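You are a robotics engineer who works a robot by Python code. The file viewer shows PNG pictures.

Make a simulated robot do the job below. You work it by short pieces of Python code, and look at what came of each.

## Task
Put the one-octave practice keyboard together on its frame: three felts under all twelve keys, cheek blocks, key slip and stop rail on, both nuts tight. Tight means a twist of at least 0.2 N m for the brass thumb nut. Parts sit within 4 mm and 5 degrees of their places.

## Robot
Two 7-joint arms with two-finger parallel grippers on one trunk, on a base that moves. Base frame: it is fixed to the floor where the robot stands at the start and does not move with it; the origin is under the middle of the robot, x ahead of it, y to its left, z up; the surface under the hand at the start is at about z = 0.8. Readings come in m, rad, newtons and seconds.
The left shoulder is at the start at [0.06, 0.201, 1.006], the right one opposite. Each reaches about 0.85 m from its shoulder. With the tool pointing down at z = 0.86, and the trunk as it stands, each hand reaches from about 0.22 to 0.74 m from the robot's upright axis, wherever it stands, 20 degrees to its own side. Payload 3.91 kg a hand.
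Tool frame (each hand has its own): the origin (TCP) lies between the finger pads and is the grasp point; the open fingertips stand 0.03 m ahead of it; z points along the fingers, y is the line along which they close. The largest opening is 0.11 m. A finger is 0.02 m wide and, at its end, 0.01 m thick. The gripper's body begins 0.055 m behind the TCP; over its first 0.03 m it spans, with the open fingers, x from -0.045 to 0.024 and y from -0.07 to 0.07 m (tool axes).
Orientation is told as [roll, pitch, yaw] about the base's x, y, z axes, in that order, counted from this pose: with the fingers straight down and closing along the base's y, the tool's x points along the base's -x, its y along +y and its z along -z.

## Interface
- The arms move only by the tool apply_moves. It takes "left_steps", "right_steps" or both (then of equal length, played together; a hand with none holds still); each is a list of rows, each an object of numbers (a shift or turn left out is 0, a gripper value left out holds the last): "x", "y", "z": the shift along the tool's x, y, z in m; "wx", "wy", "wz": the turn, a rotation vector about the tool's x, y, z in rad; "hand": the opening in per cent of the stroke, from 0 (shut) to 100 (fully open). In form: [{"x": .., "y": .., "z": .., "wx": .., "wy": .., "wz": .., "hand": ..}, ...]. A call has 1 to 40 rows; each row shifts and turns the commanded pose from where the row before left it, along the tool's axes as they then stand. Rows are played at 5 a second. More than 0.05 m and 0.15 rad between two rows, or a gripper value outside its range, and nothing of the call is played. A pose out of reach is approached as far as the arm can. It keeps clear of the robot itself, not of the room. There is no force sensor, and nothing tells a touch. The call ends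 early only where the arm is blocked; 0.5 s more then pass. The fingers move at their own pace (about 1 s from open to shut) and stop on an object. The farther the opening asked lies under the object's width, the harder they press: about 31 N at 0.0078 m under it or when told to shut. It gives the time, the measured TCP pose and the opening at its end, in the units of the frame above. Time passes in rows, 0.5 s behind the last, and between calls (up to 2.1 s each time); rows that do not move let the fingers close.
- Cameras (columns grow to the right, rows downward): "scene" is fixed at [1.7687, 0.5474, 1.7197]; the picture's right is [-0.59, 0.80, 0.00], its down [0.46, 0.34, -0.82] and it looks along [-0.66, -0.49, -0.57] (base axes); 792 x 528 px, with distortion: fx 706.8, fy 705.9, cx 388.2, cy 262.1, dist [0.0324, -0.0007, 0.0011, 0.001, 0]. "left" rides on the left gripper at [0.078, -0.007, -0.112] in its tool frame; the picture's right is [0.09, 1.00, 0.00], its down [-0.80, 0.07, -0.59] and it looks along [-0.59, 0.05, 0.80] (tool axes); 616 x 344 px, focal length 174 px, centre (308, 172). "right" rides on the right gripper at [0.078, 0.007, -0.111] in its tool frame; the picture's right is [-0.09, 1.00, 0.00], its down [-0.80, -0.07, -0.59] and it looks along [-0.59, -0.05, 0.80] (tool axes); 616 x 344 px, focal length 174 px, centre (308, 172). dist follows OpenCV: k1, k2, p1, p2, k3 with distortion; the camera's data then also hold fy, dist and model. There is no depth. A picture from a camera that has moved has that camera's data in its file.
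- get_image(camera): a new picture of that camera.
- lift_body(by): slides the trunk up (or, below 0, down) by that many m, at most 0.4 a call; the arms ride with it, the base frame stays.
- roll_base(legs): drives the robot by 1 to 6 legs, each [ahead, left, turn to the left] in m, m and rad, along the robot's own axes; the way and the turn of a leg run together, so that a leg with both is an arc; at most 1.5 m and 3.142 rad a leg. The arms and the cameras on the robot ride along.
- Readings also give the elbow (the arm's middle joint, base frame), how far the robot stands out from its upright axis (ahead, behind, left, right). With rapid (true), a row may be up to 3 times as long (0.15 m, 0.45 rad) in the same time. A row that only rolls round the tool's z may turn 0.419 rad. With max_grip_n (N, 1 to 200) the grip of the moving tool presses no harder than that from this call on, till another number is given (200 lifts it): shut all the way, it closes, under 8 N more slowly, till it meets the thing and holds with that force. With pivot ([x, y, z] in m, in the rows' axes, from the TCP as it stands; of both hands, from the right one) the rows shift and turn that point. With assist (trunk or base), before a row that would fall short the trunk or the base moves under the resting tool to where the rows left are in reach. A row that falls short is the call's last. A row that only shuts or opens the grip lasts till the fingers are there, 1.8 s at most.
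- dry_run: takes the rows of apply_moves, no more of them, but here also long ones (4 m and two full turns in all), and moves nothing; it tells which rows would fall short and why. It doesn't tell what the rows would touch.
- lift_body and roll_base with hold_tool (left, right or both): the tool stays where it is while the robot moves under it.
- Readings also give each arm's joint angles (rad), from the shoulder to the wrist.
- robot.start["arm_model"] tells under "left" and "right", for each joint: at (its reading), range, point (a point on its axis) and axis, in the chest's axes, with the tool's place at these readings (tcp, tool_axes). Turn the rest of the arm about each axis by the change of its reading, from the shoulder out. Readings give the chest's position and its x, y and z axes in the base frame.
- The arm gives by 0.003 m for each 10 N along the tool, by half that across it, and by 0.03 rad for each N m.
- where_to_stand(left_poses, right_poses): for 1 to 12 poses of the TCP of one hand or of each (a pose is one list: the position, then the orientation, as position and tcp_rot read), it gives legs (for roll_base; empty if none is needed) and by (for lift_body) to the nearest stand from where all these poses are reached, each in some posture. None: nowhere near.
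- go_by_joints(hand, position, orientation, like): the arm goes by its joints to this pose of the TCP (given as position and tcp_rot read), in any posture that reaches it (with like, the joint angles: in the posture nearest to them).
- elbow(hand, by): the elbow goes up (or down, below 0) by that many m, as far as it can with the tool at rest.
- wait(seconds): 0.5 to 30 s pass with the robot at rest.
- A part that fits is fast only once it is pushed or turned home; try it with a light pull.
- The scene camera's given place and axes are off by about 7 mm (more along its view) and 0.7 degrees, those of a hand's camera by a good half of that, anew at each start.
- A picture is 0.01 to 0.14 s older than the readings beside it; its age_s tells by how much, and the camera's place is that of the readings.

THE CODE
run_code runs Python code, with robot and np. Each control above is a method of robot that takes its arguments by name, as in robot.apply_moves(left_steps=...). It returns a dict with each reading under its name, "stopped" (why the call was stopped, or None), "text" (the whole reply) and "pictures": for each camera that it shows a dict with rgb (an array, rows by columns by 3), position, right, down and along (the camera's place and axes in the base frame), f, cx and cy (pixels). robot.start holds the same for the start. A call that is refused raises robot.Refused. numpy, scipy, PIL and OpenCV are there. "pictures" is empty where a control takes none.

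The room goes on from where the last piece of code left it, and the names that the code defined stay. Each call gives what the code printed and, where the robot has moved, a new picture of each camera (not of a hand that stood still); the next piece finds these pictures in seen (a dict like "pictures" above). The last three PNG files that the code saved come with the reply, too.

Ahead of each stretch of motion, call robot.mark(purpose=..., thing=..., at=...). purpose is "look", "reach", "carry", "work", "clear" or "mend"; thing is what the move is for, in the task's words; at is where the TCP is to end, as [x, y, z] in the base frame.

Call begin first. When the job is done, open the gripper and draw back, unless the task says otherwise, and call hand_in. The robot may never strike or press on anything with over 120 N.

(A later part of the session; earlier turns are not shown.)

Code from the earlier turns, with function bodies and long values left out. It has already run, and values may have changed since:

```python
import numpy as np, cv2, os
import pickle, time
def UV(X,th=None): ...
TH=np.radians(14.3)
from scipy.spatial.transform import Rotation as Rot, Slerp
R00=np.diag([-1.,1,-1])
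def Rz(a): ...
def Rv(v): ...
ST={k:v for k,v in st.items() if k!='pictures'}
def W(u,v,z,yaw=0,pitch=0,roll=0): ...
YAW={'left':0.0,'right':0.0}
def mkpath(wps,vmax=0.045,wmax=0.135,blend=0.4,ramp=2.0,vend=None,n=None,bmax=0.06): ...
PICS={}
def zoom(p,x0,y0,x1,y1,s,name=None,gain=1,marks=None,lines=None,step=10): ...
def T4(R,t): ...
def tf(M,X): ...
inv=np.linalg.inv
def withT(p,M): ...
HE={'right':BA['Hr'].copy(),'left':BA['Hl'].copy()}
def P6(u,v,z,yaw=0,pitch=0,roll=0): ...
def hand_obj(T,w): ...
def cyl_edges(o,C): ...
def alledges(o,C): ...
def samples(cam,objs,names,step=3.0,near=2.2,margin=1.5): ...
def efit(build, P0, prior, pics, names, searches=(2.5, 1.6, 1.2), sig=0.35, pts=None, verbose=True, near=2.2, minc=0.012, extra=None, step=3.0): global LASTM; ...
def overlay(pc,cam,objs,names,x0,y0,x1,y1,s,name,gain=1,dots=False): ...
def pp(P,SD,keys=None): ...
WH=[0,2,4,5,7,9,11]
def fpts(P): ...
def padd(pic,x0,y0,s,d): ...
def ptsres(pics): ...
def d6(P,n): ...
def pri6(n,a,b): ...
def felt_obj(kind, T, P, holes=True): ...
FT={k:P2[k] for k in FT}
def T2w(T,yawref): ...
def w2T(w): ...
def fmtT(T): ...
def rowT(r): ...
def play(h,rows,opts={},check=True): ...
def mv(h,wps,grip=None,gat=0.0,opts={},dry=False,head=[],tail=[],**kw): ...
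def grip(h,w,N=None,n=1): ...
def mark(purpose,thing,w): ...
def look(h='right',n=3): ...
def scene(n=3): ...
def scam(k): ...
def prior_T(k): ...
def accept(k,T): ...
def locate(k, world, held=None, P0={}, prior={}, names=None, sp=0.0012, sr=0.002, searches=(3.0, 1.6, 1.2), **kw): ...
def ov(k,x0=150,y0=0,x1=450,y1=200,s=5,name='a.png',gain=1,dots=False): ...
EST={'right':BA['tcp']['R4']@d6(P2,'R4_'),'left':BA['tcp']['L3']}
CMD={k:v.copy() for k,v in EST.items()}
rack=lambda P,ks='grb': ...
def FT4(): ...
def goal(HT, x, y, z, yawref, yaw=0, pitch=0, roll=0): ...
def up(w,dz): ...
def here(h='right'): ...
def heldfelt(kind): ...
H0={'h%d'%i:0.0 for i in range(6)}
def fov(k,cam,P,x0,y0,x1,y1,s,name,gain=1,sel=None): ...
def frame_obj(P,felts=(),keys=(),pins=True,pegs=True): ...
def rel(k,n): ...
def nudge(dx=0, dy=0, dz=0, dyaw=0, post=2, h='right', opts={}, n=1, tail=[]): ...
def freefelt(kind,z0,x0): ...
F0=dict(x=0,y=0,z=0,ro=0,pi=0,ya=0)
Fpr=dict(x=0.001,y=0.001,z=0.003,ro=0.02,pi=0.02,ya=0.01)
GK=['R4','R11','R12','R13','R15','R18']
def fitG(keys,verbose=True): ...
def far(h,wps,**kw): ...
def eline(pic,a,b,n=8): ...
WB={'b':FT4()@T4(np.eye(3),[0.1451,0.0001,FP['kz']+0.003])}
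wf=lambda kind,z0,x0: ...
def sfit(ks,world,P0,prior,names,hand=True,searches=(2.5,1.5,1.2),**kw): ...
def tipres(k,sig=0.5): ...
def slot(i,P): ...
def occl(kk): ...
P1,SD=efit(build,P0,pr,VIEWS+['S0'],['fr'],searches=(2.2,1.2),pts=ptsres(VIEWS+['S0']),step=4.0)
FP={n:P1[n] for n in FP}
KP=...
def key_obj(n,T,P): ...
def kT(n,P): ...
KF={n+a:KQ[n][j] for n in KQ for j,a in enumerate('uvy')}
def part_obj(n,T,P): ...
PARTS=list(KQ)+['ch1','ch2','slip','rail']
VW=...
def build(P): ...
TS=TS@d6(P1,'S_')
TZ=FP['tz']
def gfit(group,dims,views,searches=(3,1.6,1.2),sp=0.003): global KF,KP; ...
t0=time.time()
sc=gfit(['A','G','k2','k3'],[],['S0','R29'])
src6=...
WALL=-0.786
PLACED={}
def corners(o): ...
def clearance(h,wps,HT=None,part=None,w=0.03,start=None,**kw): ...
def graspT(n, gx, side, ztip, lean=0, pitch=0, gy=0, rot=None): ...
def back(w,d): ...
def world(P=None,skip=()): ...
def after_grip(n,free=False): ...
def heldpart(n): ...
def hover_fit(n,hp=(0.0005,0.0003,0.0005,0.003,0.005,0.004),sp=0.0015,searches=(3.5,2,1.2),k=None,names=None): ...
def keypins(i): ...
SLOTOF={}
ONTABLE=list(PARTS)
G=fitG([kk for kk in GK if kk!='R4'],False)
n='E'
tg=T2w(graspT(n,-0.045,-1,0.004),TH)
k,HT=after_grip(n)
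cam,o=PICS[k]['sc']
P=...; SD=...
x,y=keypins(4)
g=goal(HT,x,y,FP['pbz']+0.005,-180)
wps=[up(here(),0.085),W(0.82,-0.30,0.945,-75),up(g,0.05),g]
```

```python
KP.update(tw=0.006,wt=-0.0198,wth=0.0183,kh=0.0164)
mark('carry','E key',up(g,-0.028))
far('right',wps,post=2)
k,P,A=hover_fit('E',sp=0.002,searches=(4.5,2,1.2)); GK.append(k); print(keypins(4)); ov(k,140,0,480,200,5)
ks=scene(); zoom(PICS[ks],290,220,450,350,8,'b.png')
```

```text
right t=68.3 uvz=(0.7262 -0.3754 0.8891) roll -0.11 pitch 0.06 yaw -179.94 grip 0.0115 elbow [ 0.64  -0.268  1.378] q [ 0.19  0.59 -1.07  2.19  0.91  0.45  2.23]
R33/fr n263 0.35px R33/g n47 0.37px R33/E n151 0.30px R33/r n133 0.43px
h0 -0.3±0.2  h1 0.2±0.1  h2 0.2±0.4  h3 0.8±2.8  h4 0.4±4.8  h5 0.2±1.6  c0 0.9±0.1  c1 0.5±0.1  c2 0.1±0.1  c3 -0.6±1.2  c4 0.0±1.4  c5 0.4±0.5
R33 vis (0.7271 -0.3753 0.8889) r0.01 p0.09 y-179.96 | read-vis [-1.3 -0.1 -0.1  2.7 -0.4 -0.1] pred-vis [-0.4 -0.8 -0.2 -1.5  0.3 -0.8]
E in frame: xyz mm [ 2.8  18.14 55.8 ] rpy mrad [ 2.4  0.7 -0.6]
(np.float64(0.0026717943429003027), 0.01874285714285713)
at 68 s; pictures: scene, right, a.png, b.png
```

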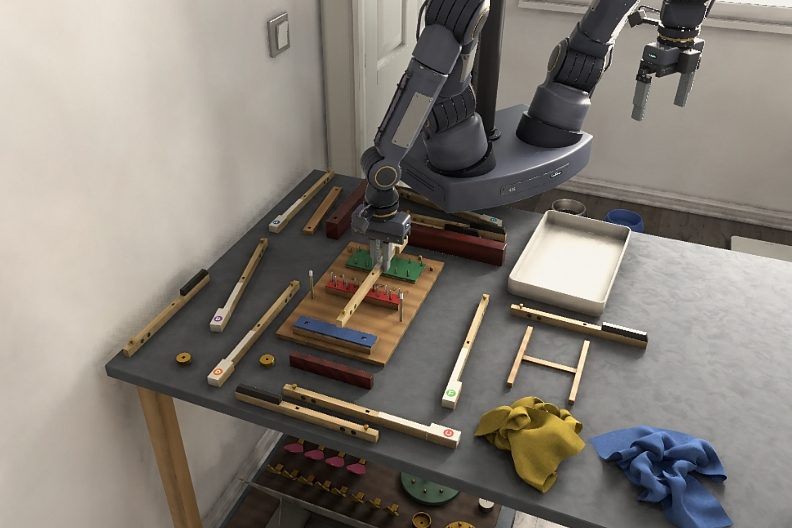

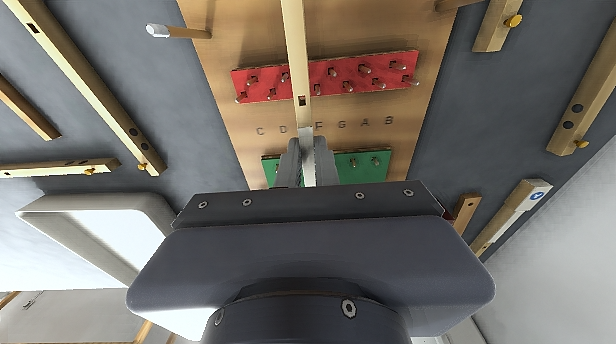

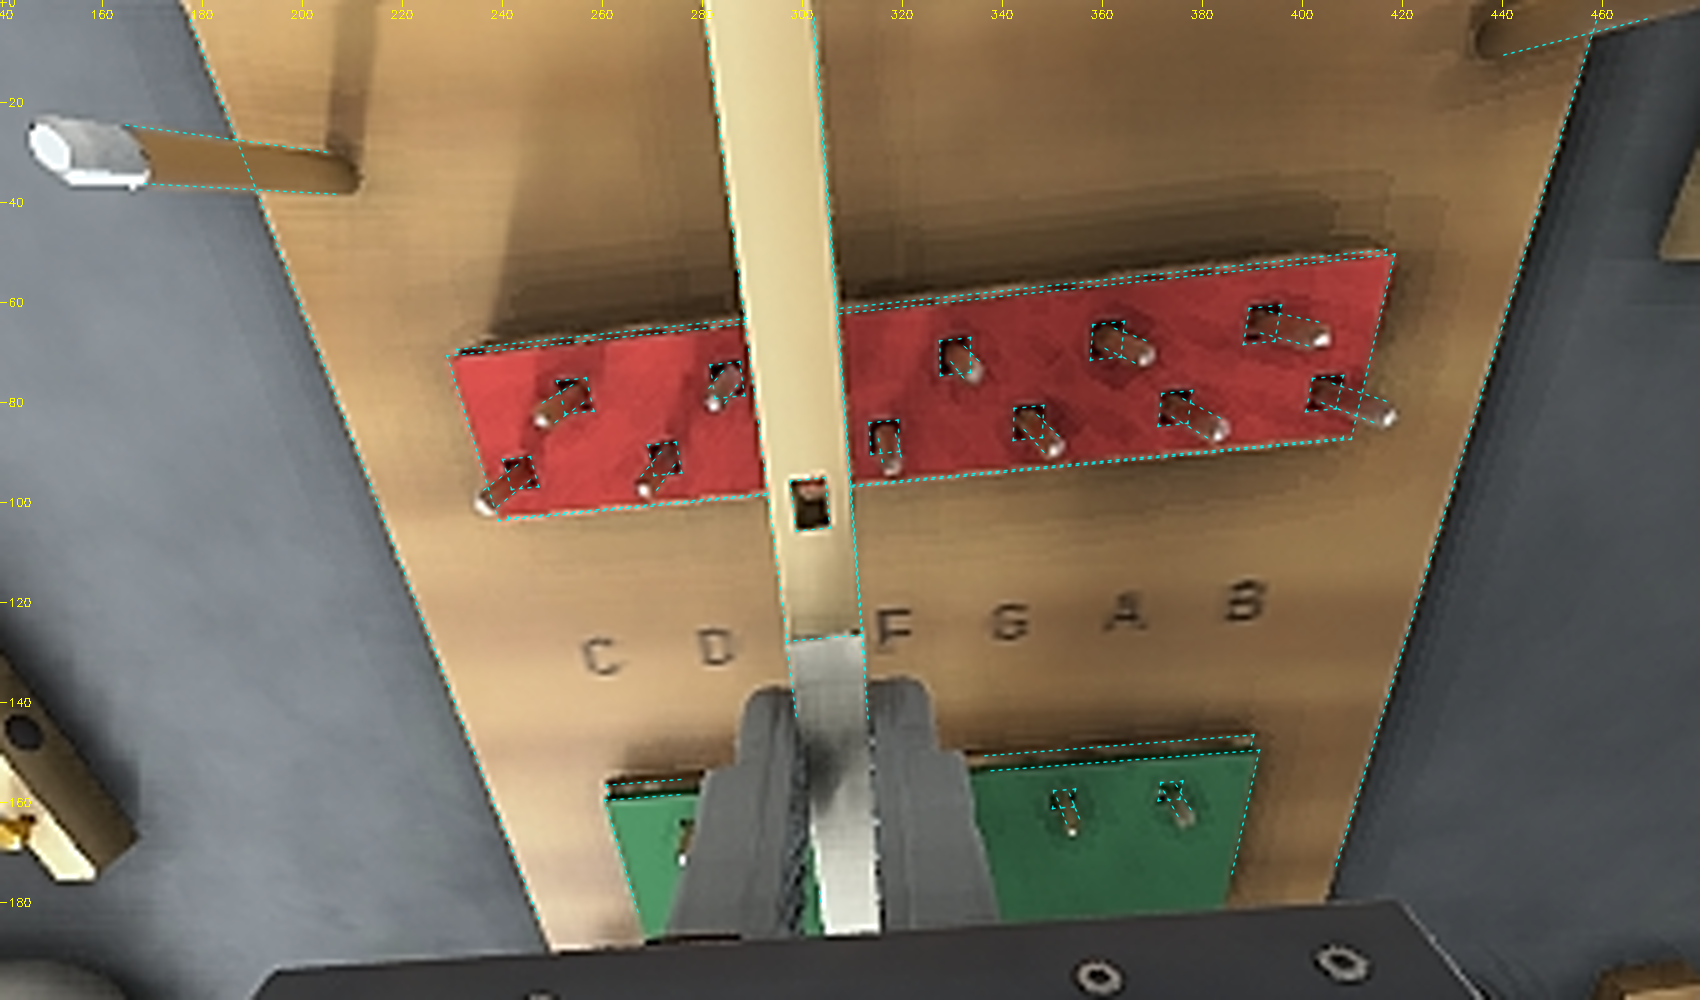

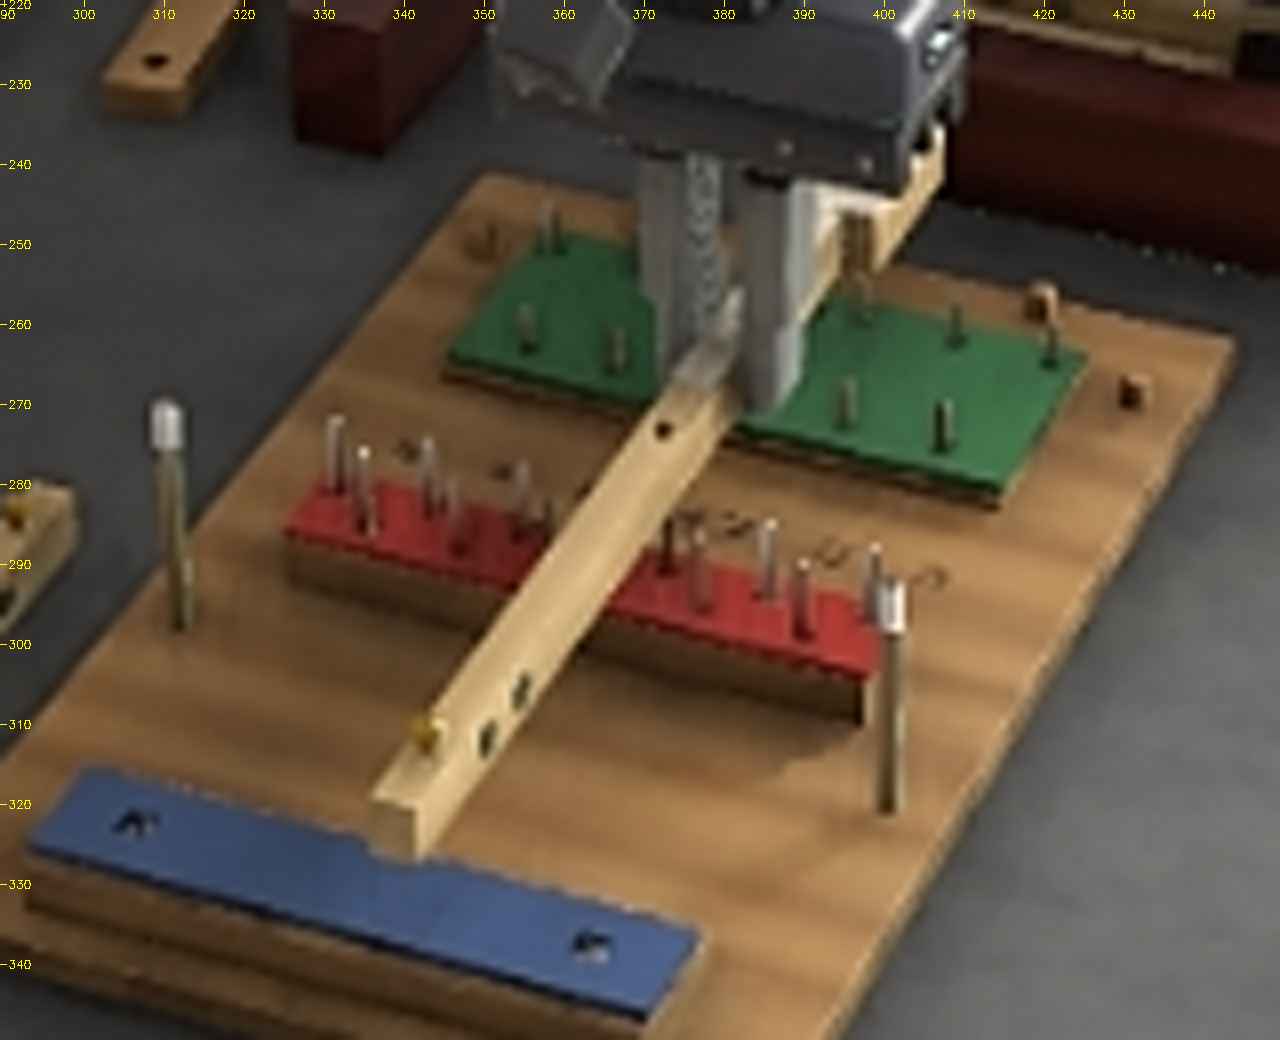

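```python
ZK=FP['mz']+0.004
def lower(n,i,z,P,yawref,dfirst=0.003,vmax=0.006,dx=0,dy=0):
    global HT
    HT=HT@d6(P,'h'); x,y=keypins(i)
    A=inv(FT4())@EST['right']@HT; e=Rot.from_matrix(A[:3,:3]).as_euler('xyz')
    g=goal(HT,x+dx,y+dy,z,yawref,pitch=e[1],roll=e[0]); w1=g.copy(); w1[2]=here()[2]-dfirst
    mv('right',[w1,g],vmax=vmax,wmax=0.01,post=1,bmax=0.002)
lower('E',4,ZK+0.0008,P,-180)
k,P,A=hover_fit('E',hp=(0.0005,0.0003,0.001,0.003,0.02,0.004)); ov(k,200,0,420,200,5)
```

```text
right t=69.9 uvz=(0.7281 -0.3744 0.8613) roll -0.11 pitch 0.17 yaw -179.94 grip 0.0115 elbow [ 0.66  -0.277  1.357] q [ 0.32  0.64 -0.92  2.18  1.02  0.38  2.13]
R35/fr n242 0.33px R35/g n37 0.60px R35/E n154 0.22px R35/r n108 0.41px
h0 -0.0±0.3  h1 -0.0±0.1  h2 0.3±0.6  h3 0.6±2.7  h4 6.2±14.1  h5 -0.6±1.6  c0 0.4±0.0  c1 0.1±0.1  c2 -0.7±0.1  c3 0.3±1.0  c4 0.3±1.2  c5 2.6±0.4
R35 vis (0.7279 -0.3747 0.8624) r-0.08 p0.13 y179.91 | read-vis [ 0.1 -0.4  0.6  0.9  0.1 -2.5] pred-vis [-0.9  0.1  0.8 -1.5 -0.8 -2.8]
E in frame: xyz mm [ 3.6  18.71 29.67] rpy mrad [ 4.5  6.1 -3.4]
at 70 s; pictures: scene, right, a.png
```

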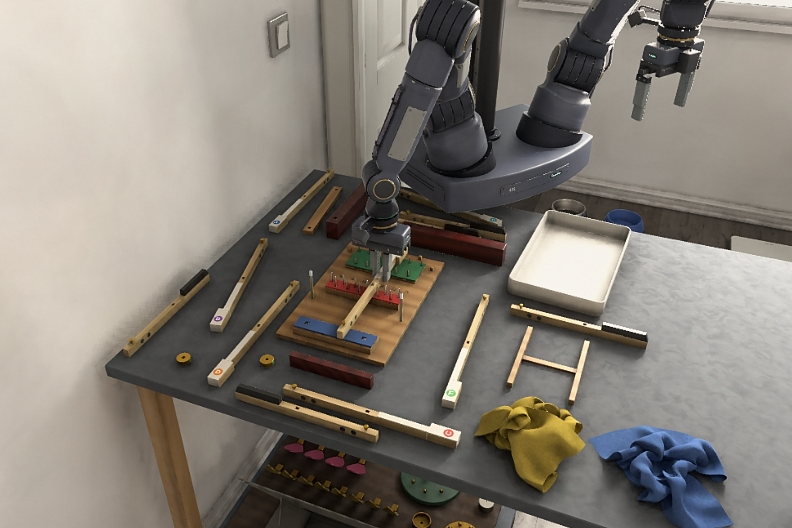

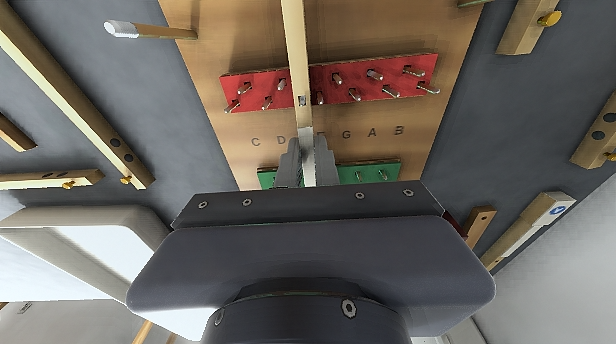

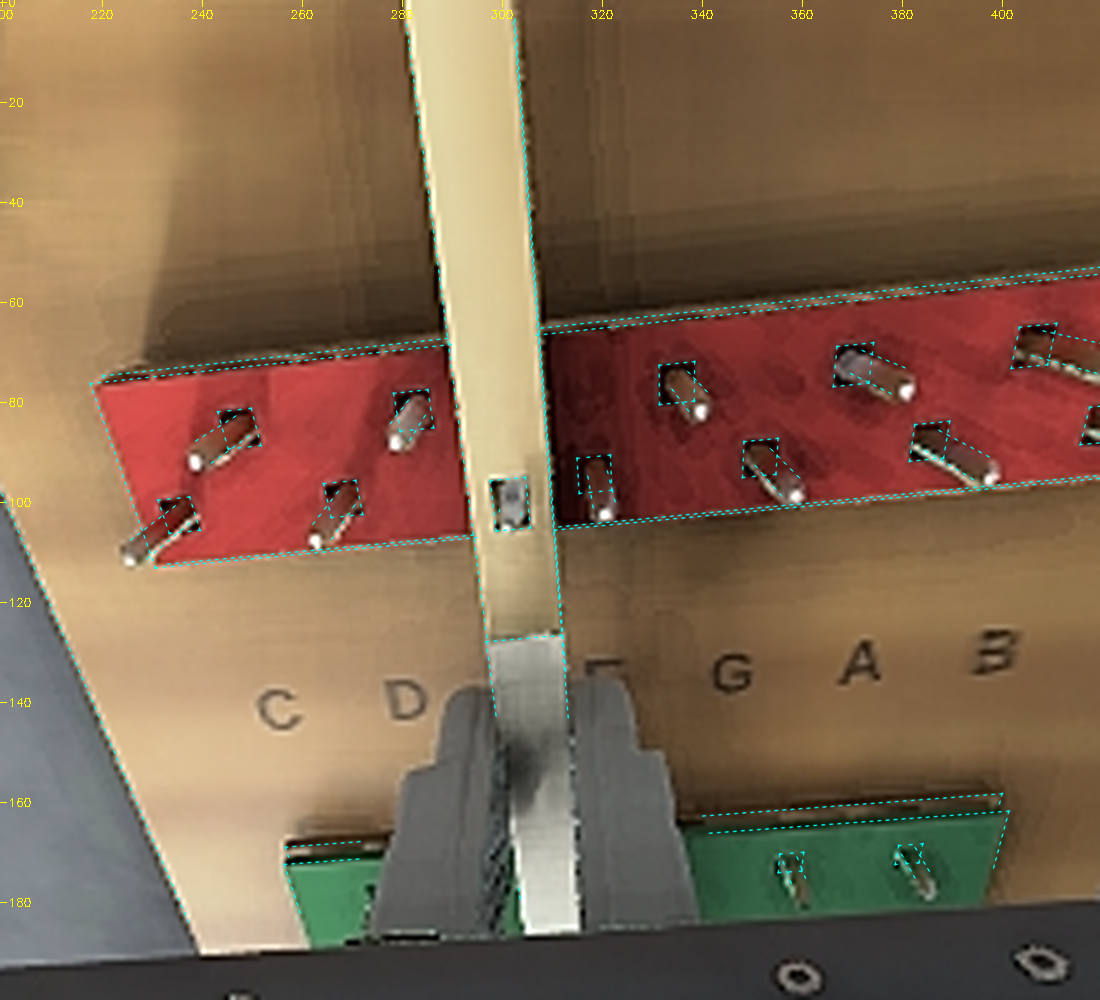

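```python
def seatT(i,dz=0): x,y=keypins(i); return FT4()@T4(np.eye(3),[x,y,ZK+dz])
def setplaced(n,i): PLACED[n]=seatT(i); SLOTOF[n]=i
def scheck(n,ks=None,names=None,show=None):
    ks=ks or scene(); T0=PLACED[n]
    w=lambda P:{**world(skip=[n]),n:part_obj(n,T0@T4(Rot.from_euler('xyz',[P['ro'],P['pi'],P['ya']]).as_matrix(),[P['x'],P['y'],P['z']]),KP)}
    P,SD=sfit(ks,w,F0,dict(x=0.0015,y=0.0006,z=0.003,ro=0.02,pi=0.03,ya=0.006),names or ['fr',n]); pp(P,SD,list(Fpr)); return ks
def release(n,w=0.017):
    mark('clear',n,up(here(),0.06)); grip('right',w)
release('E key'); setplaced('E',4)
k=look(); P,SD,T=locate(k,lambda P:{**world(skip=['E']),'E':key_obj('E',seatT(4)@d6(P,'h'),KP)},P0=H0,prior={'h0':0.002,'h1':0.001,'h2':0.0005,'h5':0.01},names=['fr','E','r']); pp(P,SD); accept(k,T)
n='D'; tg=T2w(graspT(n,0.05,1,0.004),TH-np.pi); print(fmtT(w2T(tg)))
wps=[up(here(),0.075),up(tg,0.095),tg]; m=clearance('right',wps,w=0.032); assert m['stud']>0.008
mark('reach','D key',tg)
far('right',wps,grip=0.030,gat=1.0,tail=[dict(hand=0.0)])
k,HT=after_grip(n); ov(k,150,0,450,200,4)
ks=scheck('E'); ov(ks,290,220,450,360,8,'b.png')
```

```text
right t=70.9 uvz=(0.7278 -0.3749 0.8608) roll -0.11 pitch 0.06 yaw -179.94 grip 0.0176 elbow [ 0.663 -0.277  1.356] q [ 0.32  0.64 -0.92  2.17  1.02  0.39  2.13]
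R36/fr n254 0.33px R36/r n30 0.34px R36/E n173 0.31px
h0 0.3±0.2  h1 0.0±0.1  h2 0.3±0.4  h5 -5.5±1.5  c0 0.4±0.0  c1 0.1±0.1  c2 0.1±0.1  c3 0.9±1.0  c4 -0.1±1.4  c5 1.8±0.4
R36 vis (0.7284 -0.3749 0.8617) r-0.16 p0.10 y179.87 | read-vis [-0.3  0.   0.5 -0.3 -0.2 -3.1] pred-vis [-0.5 -0.2 -0.8 -1.4  0.4 -0.6]
(0.8956 -0.5452 0.8343) r0.00 p0.00 y-179.37
clear {'wall': 0.168, 'chest': 0.181, 'stud': 0.019}
right t=74.4 uvz=(0.8966 -0.5450 0.8322) roll -0.06 pitch -0.23 yaw -179.37 grip 0.0112 elbow [ 0.749 -0.351  1.231] q [ 0.87  0.96 -0.94  1.32  0.9   0.9   2.2 ]
R37/F n64 0.35px R37/B n169 0.42px R37/slip n86 0.51px R37/k1 n59 0.47px R37/k5 n204 0.39px R37/fr n415 0.35px R37/D n155 0.25px
R37 vis (0.8976 -0.5465 0.8331) r0.06 p-0.19 y-179.42 | read-vis [-1.  -0.6  0.7  1.7 -0.9 -0.6] pred-vis [-1.9 -1.2 -1.2  1.1  3.3 -1. ]
in hand: xyz [48.  -0.3 32.4] x axis [-1000.      3.1     3.3] y axis [   3.1 1000.     1.1]
S38/fr n253 0.39px S38/E n112 0.28px
x 0.2±1.0  y -0.0±0.4  z 1.2±0.9  ro -16.3±13.1  pi 3.1±2.4  ya -1.9±1.5
at 74 s; pictures: scene, right, a.png, b.png
```

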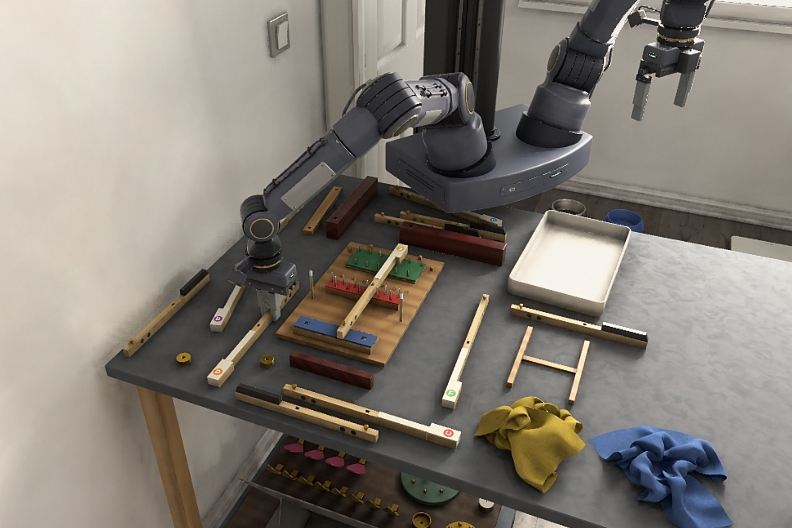

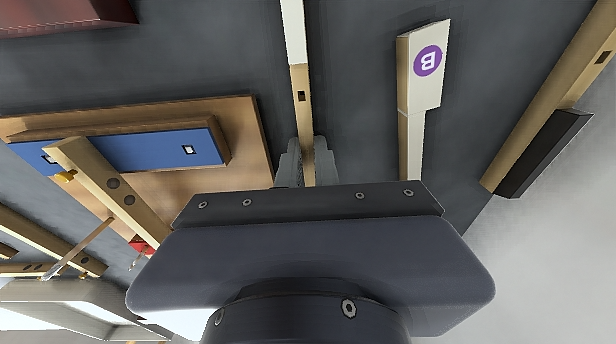

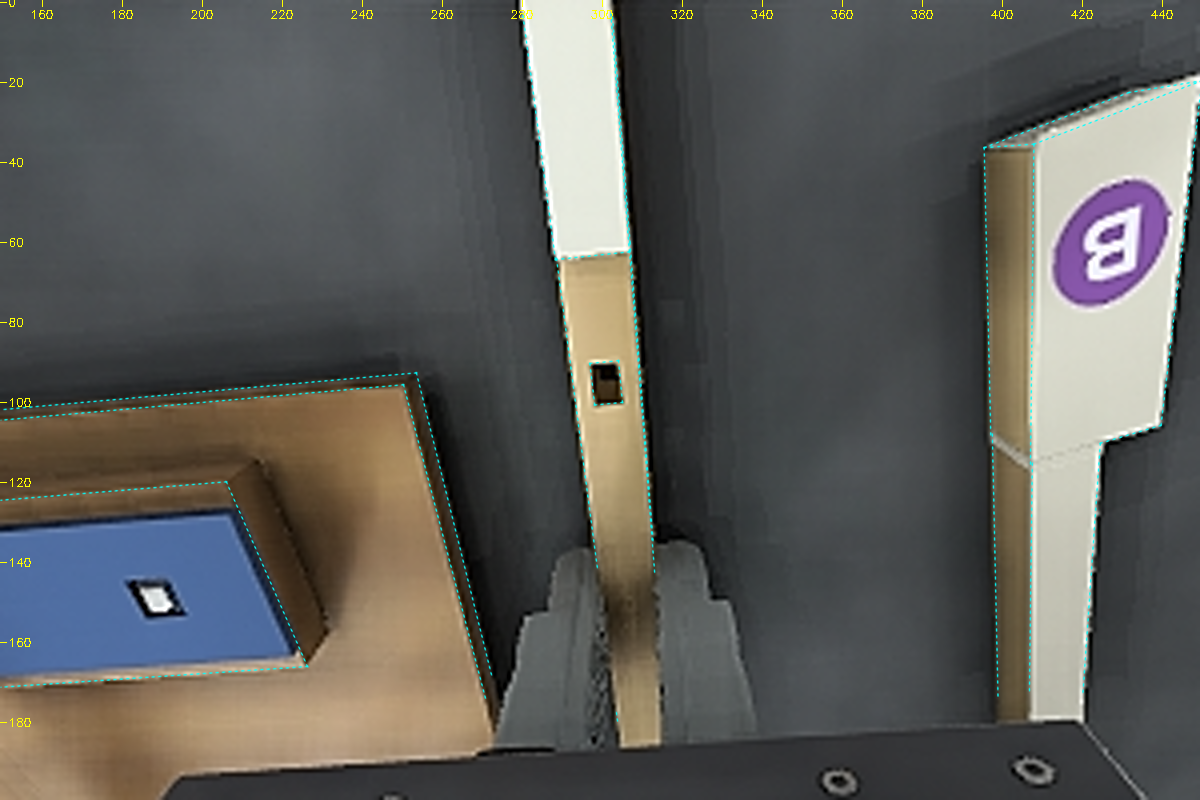

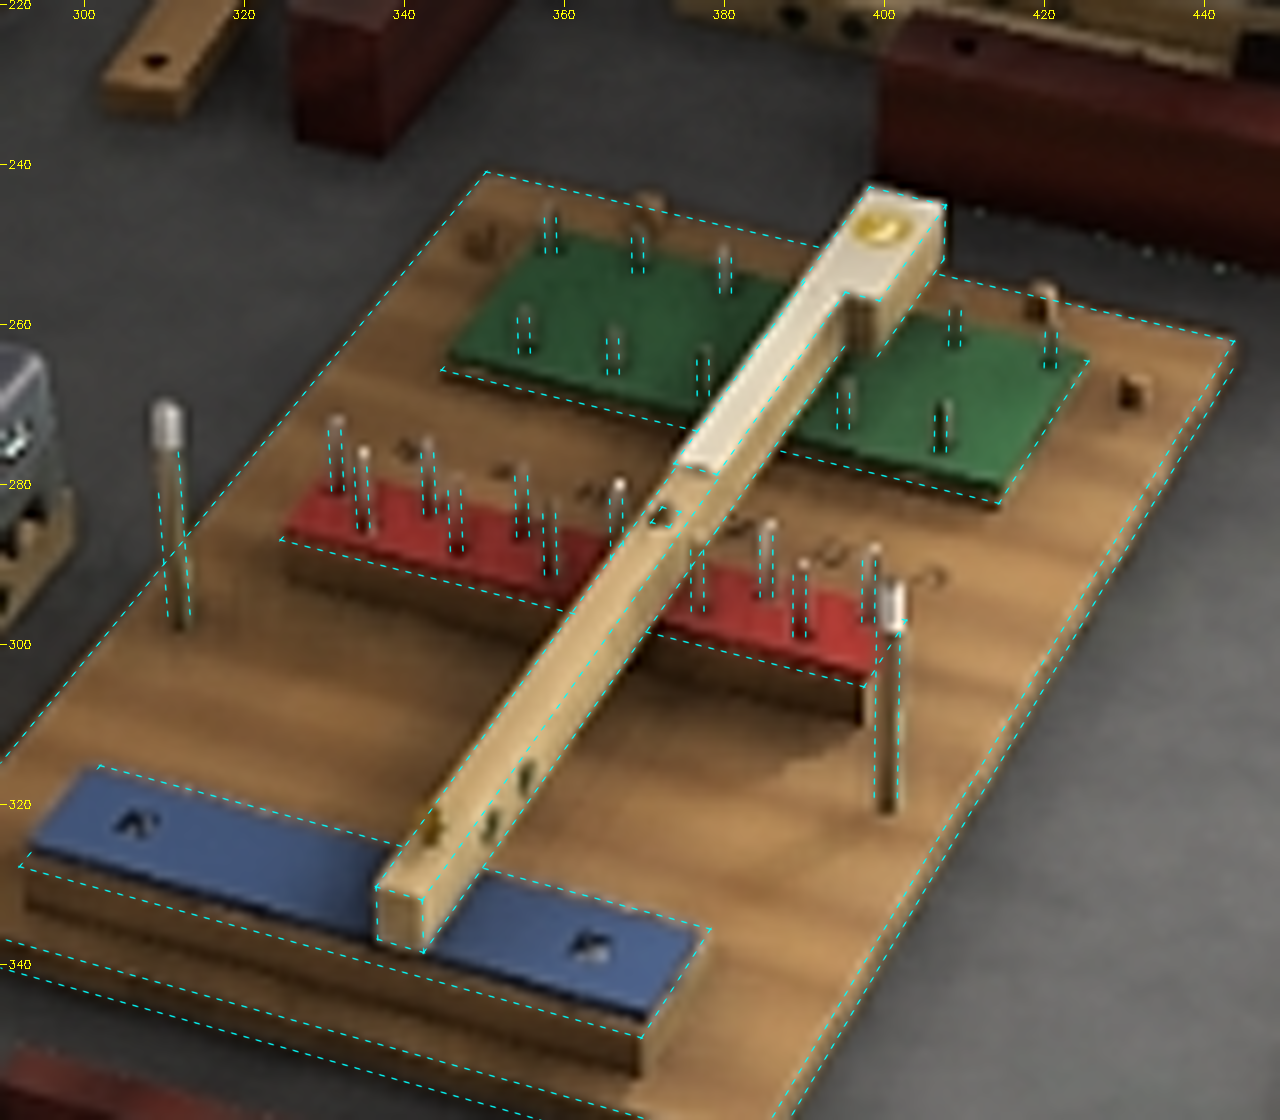

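```python
def carry(n,i,yawref,mids,name,z=None,lift=0.085,**kw):
    global G
    if n in ONTABLE: ONTABLE.remove(n)
    x,y=keypins(i); g=goal(HT,x,y,z or FP['pbz']+0.005,yawref); print('goal',fmtT(w2T(g)))
    wps=([up(here(),lift)] if lift else [])+mids+[up(g,0.05),g]; m=clearance('right',wps,HT,n,0.012); assert m['stud']>0.006 and m['chest']>0.02 and m['wall']>0.005,m
    mark('carry',name,up(g,-0.028)); far('right',wps,post=2)
    k,P,A=hover_fit(n,sp=0.002,searches=(4.5,2,1.2),**kw); GK.append(k)
    e=Rot.from_matrix(A[:3,:3]).as_euler('xyz'); err=np.array([A[0,3]-x,A[1,3]-y]); print('err mm',np.round(err*1000,2))
    ok=np.abs(err).max()<0.003 and abs(e[2])<0.012
    return k,P,ok
GK.append(k); G=fitG(GK[-8:],False)
k,P,ok=carry('D',2,0,[W(0.86,-0.44,0.945,-90)],'D key'); ov(k,140,0,480,200,4)
if ok:
    lower('D',2,ZK+0.001,P,0)
    k,P,A=hover_fit('D',hp=(0.0005,0.0003,0.001,0.003,0.02,0.004)); ov(k,200,0,420,200,4,'b.png')
```

```text
goal (0.8191 -0.3458 0.8887) r0.06 p-0.19 y0.12
clear {'wall': 0.168, 'chest': 0.12, 'stud': 0.027}
right t=80.5 uvz=(0.8187 -0.3448 0.8900) roll -0.06 pitch -0.06 yaw 0.08 grip 0.0112 elbow [ 0.664 -0.343  1.366] q [ 0.61  0.52 -0.44  1.86  0.03  0.52 -0.01]
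R39/fr n208 0.28px R39/E n149 0.45px R39/D n154 0.21px R39/r n56 0.31px
h0 -0.3±0.1  h1 0.4±0.1  h2 0.5±0.4  h3 -1.1±2.7  h4 -1.0±4.8  h5 -0.3±1.7  c0 1.3±0.1  c1 0.2±0.1  c2 -0.4±0.2  c3 3.7±1.1  c4 0.7±1.7  c5 1.6±0.7
R39 vis (0.8176 -0.3453 0.8898) r-0.21 p-0.06 y-0.03 | read-vis [-1.1  0.1 -0.2 -2.7  0.8 -0.7] pred-vis [-1.5 -0.5  1.1 -4.8 -2.3 -2.5]
D in frame: xyz mm [ 0.84 47.71 57.5 ] rpy mrad [-5.9  1.3 -2.8]
err mm [-1.83  0.86]
right t=82.2 uvz=(0.8196 -0.3454 0.8615) roll -0.06 pitch -0.17 yaw 0.08 grip 0.0112 elbow [ 0.683 -0.342  1.347] q [ 0.66  0.59 -0.4   1.84  0.06  0.45 -0.04]
R40/fr n247 0.28px R40/E n165 0.30px R40/D n154 0.18px R40/r n71 0.32px
h0 -0.0±0.3  h1 0.0±0.1  h2 0.8±0.6  h3 -0.8±2.7  h4 -3.2±13.7  h5 -0.4±1.7  c0 0.6±0.1  c1 0.4±0.1  c2 -0.2±0.2  c3 3.4±0.9  c4 0.3±1.6  c5 2.4±0.6
R40 vis (0.8191 -0.3459 0.8619) r-0.30 p-0.08 y-0.06 | read-vis [-0.8 -0.8 -0.4 -5.2 -1.  -1.3] pred-vis [-0.4 -0.1  0.9 -1.6  0.4 -3.5]
D in frame: xyz mm [ 2.28 47.09 30.41] rpy mrad [-8.3 -2.3 -3.8]
at 82 s; pictures: scene, right, a.png, b.png
```

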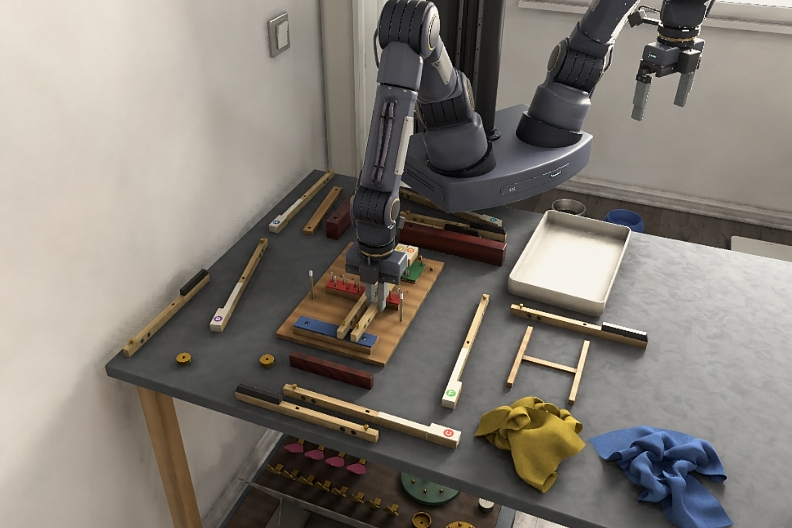

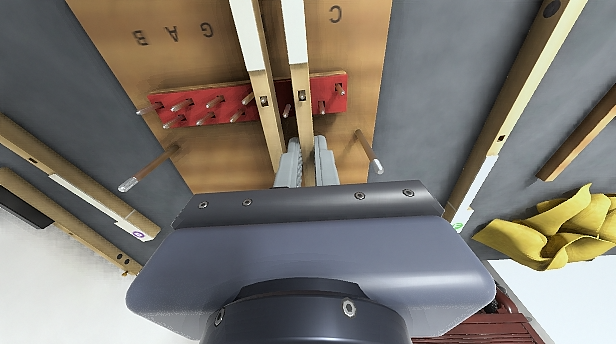

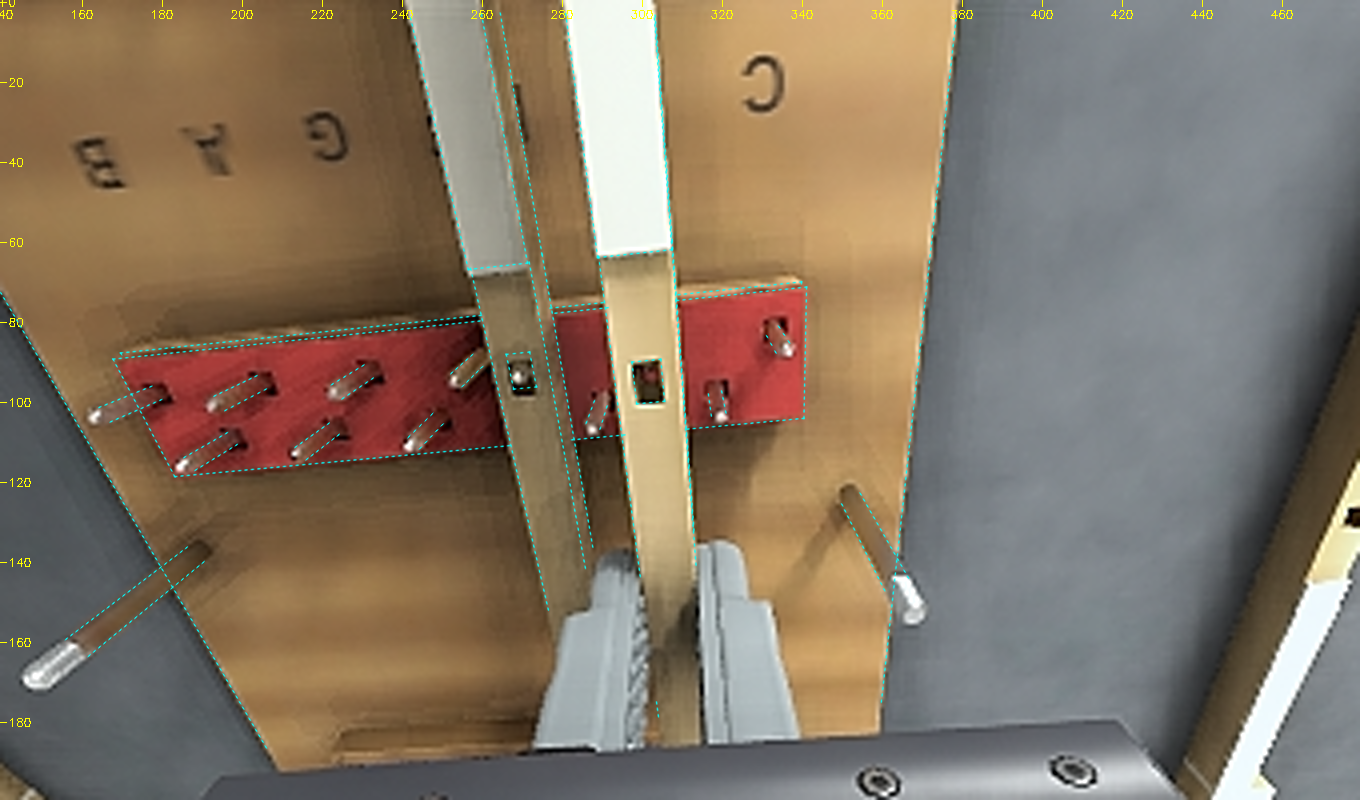

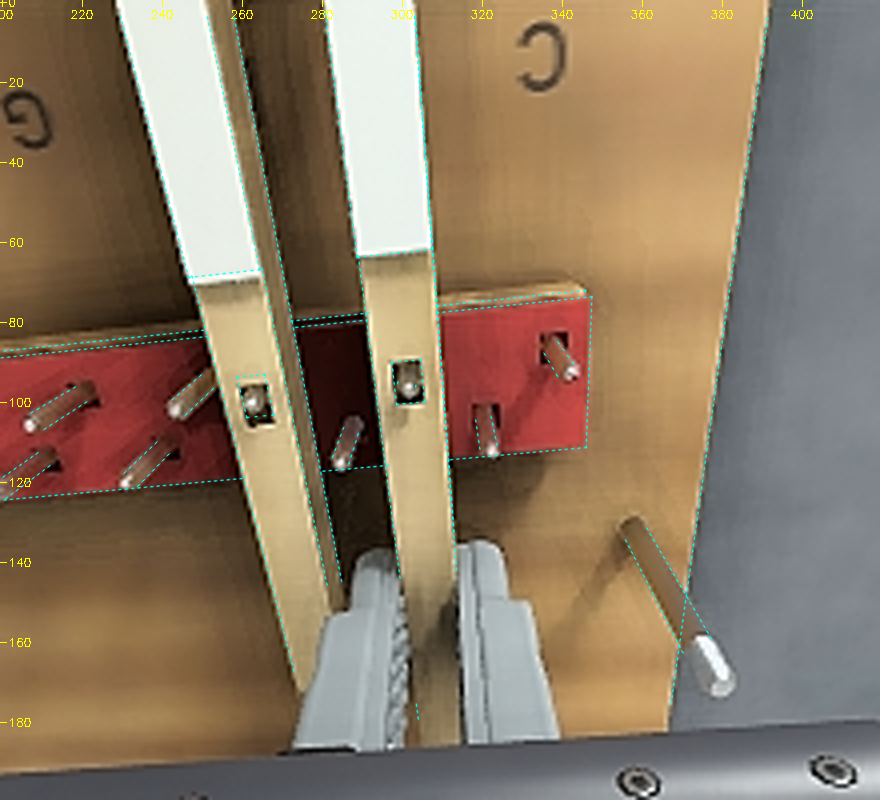

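```python
def refit_placed(names,k=None,zs=0.001):
    k=k or look()
    def w(P):
        o=world(skip=names); o.update({n:part_obj(n,seatT(SLOTOF[n])@d6(P,n+'_'),KP) for n in names}); return o
    pr={}
    for n in names: pr.update({n+'_0':0.0015,n+'_1':0.0007,n+'_2':zs,n+'_5':0.006})
    P,SD,T=locate(k,w,P0={a:0.0 for a in pr},prior=pr,names=['fr','r']+list(PLACED)); pp(P,SD,list(pr)); accept(k,T)
    for n in names: PLACED[n]=seatT(SLOTOF[n])@d6(P,n+'_')
    return k
release('D key'); setplaced('D',2)
k=refit_placed(['D','E'])
n='F'; tg=T2w(graspT(n,-0.04,-1,KP['wth']-0.006),TH); print(fmtT(w2T(tg)))
wps=[up(here(),0.07),up(tg,0.085),tg]; m=clearance('right',wps,w=0.032); assert m['stud']>0.008
mark('reach','F key',tg)
far('right',wps,grip=0.030,gat=1.0,tail=[dict(hand=0.0)])
k,HT=after_grip(n); ov(k,150,0,450,200,4)
ks=scheck('D'); ov(ks,290,220,450,360,7,'b.png')
```

```text
right t=83.3 uvz=(0.8194 -0.3465 0.8601) roll -0.06 pitch -0.06 yaw 0.08 grip 0.0170 elbow [ 0.681 -0.341  1.348] q [ 0.66  0.59 -0.4   1.84  0.06  0.45 -0.04]
R41/fr n253 0.28px R41/E n157 0.23px R41/D n166 0.18px R41/r n74 0.36px
D_0 -0.4±0.1  D_1 0.1±0.1  D_2 2.1±0.6  D_5 -2.9±1.8  E_0 -1.3±0.2  E_1 -0.2±0.2  E_2 1.4±0.6  E_5 -8.2±1.9
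R41 vis (0.8184 -0.3471 0.8608) r-0.16 p-0.07 y-0.02 | read-vis [-0.8  0.1 -0.3 -2.3  0.3 -1.4] pred-vis [-0.6  1.2 -1.1  2.5 -0.2  0.7]
(0.8758 -0.1477 0.8426) r0.00 p0.00 y3.15
clear {'wall': 0.367, 'chest': 0.221, 'stud': 0.014}
right t=86.6 uvz=(0.8750 -0.1488 0.8452) roll 0.06 pitch 0.23 yaw 3.06 grip 0.0115 elbow [ 0.695 -0.226  1.292] q [ 0.32  0.9  -0.4   1.42  0.03  0.68  0.35]
R42/fr n276 0.51px R42/F n152 0.17px R42/slip n15 0.54px
R42 vis (0.8736 -0.1479 0.8441) r0.08 p0.21 y3.11 | read-vis [-1.1 -0.8 -0.8  0.4  1.   0.3] pred-vis [-2.2  0.1  1.5  1.3 -3.7 -0.7]
in hand: xyz [37.9  0.1 44. ] x axis [1.0e+03 7.0e-01 3.7e+00] y axis [ 7.0e-01 -1.0e+03 -1.3e+00]
S43/fr n241 0.43px S43/D n113 0.30px
x -0.1±1.1  y 0.2±0.4  z -0.5±0.9  ro -14.4±13.0  pi 1.5±2.3  ya -1.4±1.6
at 87 s; pictures: scene, right, a.png, b.png
```

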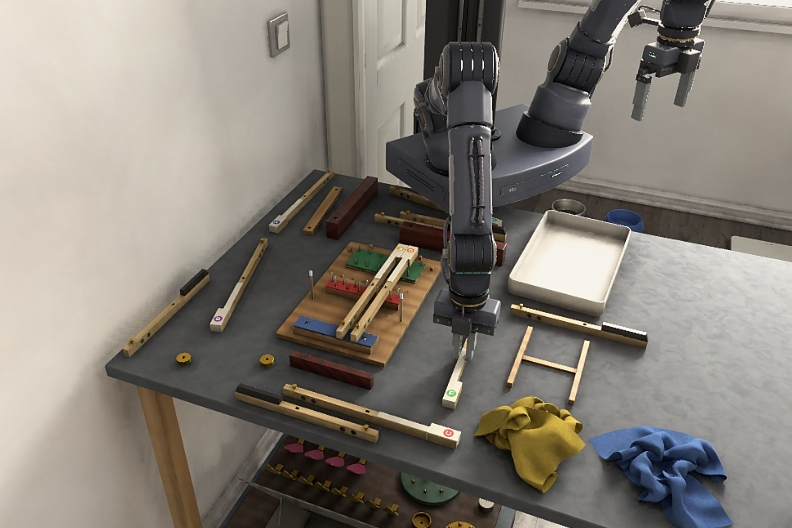

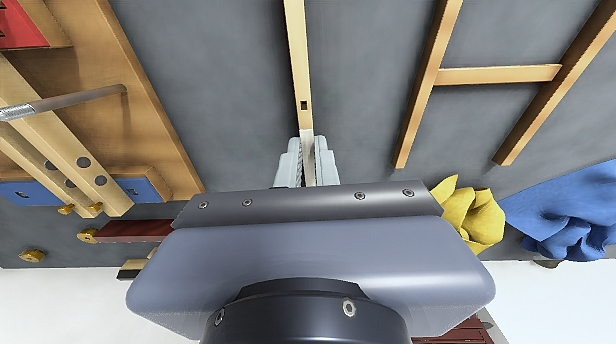

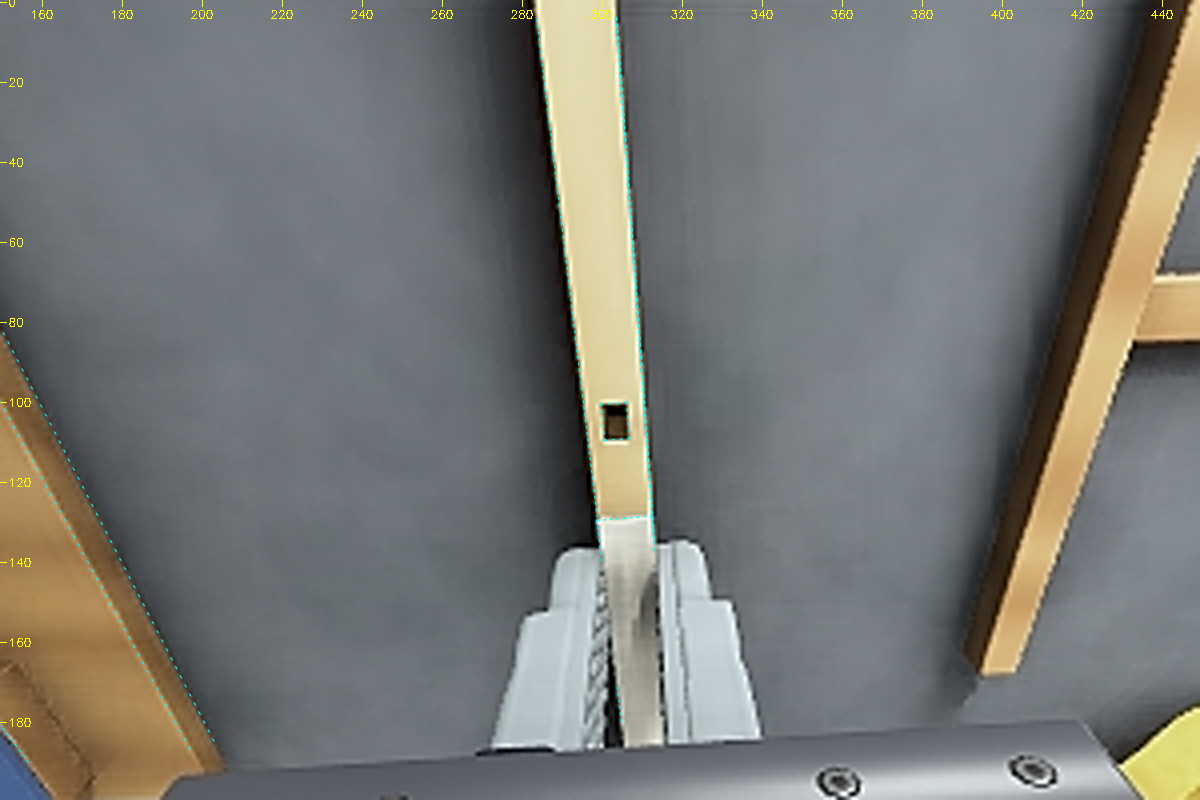

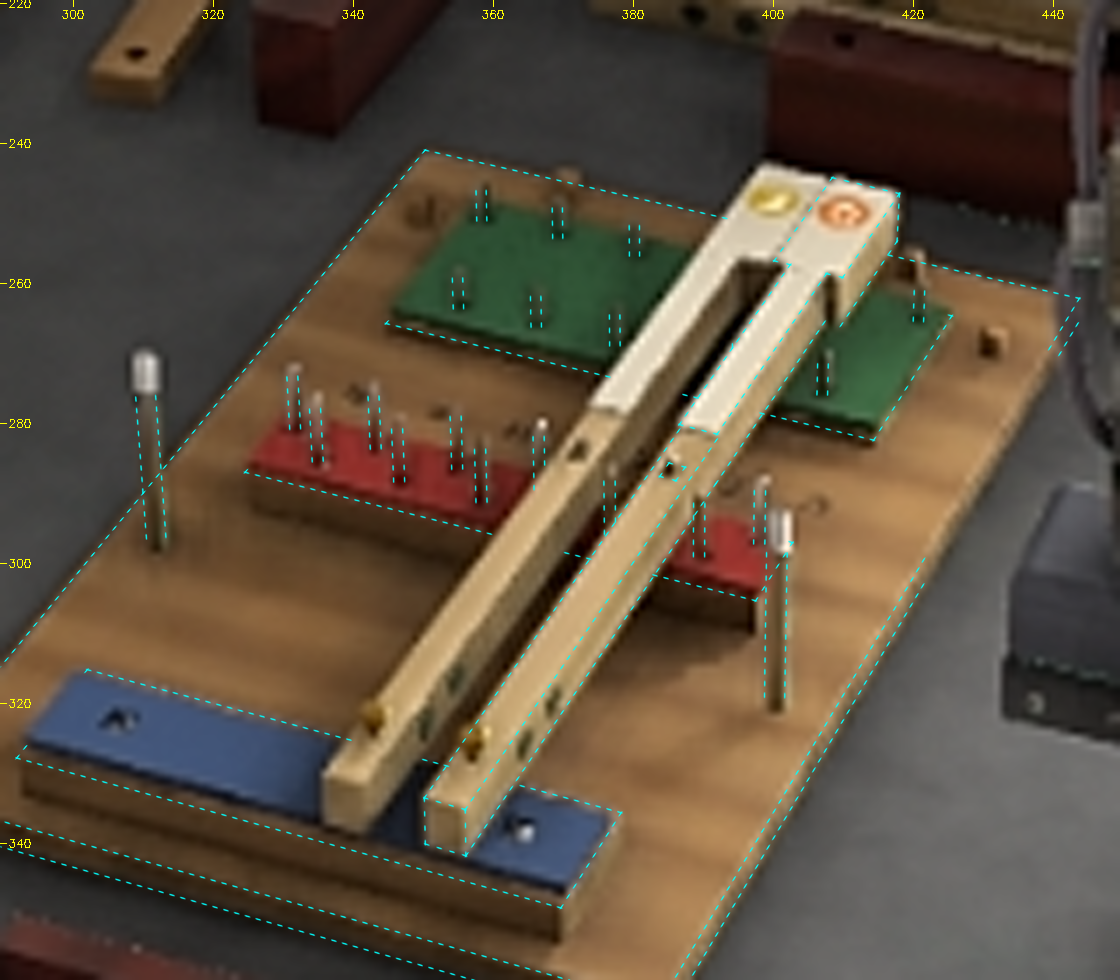

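```python
ZK=0.0292; GK.append(k)
x,y=keypins(5); mark('carry','F key',goal(HT,x,y,ZK+0.006,-180))
mv('right',[up(here(),0.03)])
k=look(); ONTABLE.remove('F')
P,SD,T=locate(k,lambda P:world(),held=heldpart('F'),P0=H0,prior={'h0':0.001,'h1':0.0005,'h2':0.001,'h4':0.03,'h5':0.005},names=['fr','F']); pp(P,SD); accept(k,T)
ks=scene()
w=lambda P:{**world(),'F':key_obj('F',T@HT@T4(np.eye(3),[-0.04,0,0])@d6(P,'h')@T4(np.eye(3),[0.04,0,0]),KP)}
P,SD=sfit(ks,w,H0,{'h0':0.0005,'h1':0.0005,'h2':0.002,'h4':0.03,'h5':0.003},['F'],searches=(3,1.5)); pp(P,SD); ov(ks,420,260,520,410,7,'b.png')
```

```text
right t=87.7 uvz=(0.8744 -0.1489 0.8736) roll 0.06 pitch 0.11 yaw 3.06 grip 0.0115 elbow [ 0.683 -0.238  1.315] q [ 0.29  0.83 -0.42  1.44  0.02  0.73  0.36]
R44/fr n347 0.47px R44/F n152 0.18px
h0 -0.1±0.4  h1 -0.0±0.1  h2 -0.5±0.7  h4 -2.7±18.7  h5 -0.1±1.7  c0 0.0±0.2  c1 0.0±0.2  c2 1.7±0.3  c3 0.8±1.0  c4 1.8±1.2  c5 -0.4±1.0
R44 vis (0.8737 -0.1484 0.8725) r0.03 p0.28 y3.09 | read-vis [-0.2 -0.5 -1.7 -0.7 -2.3  1.1] pred-vis [ 0.1  0.4 -1.6 -0.8 -1.2 -0.3]
S45/F n30 0.16px
h0 0.1±0.5  h1 -0.4±0.3  h2 0.2±1.3  h4 -3.4±10.3  h5 1.7±2.4  s0 -0.1±0.2  s1 -0.0±0.2  s2 0.0±0.2  s3 0.0±0.2  s4 -0.1±0.2  s5 0.0±0.2
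at 88 s; pictures: scene, right, b.png
```

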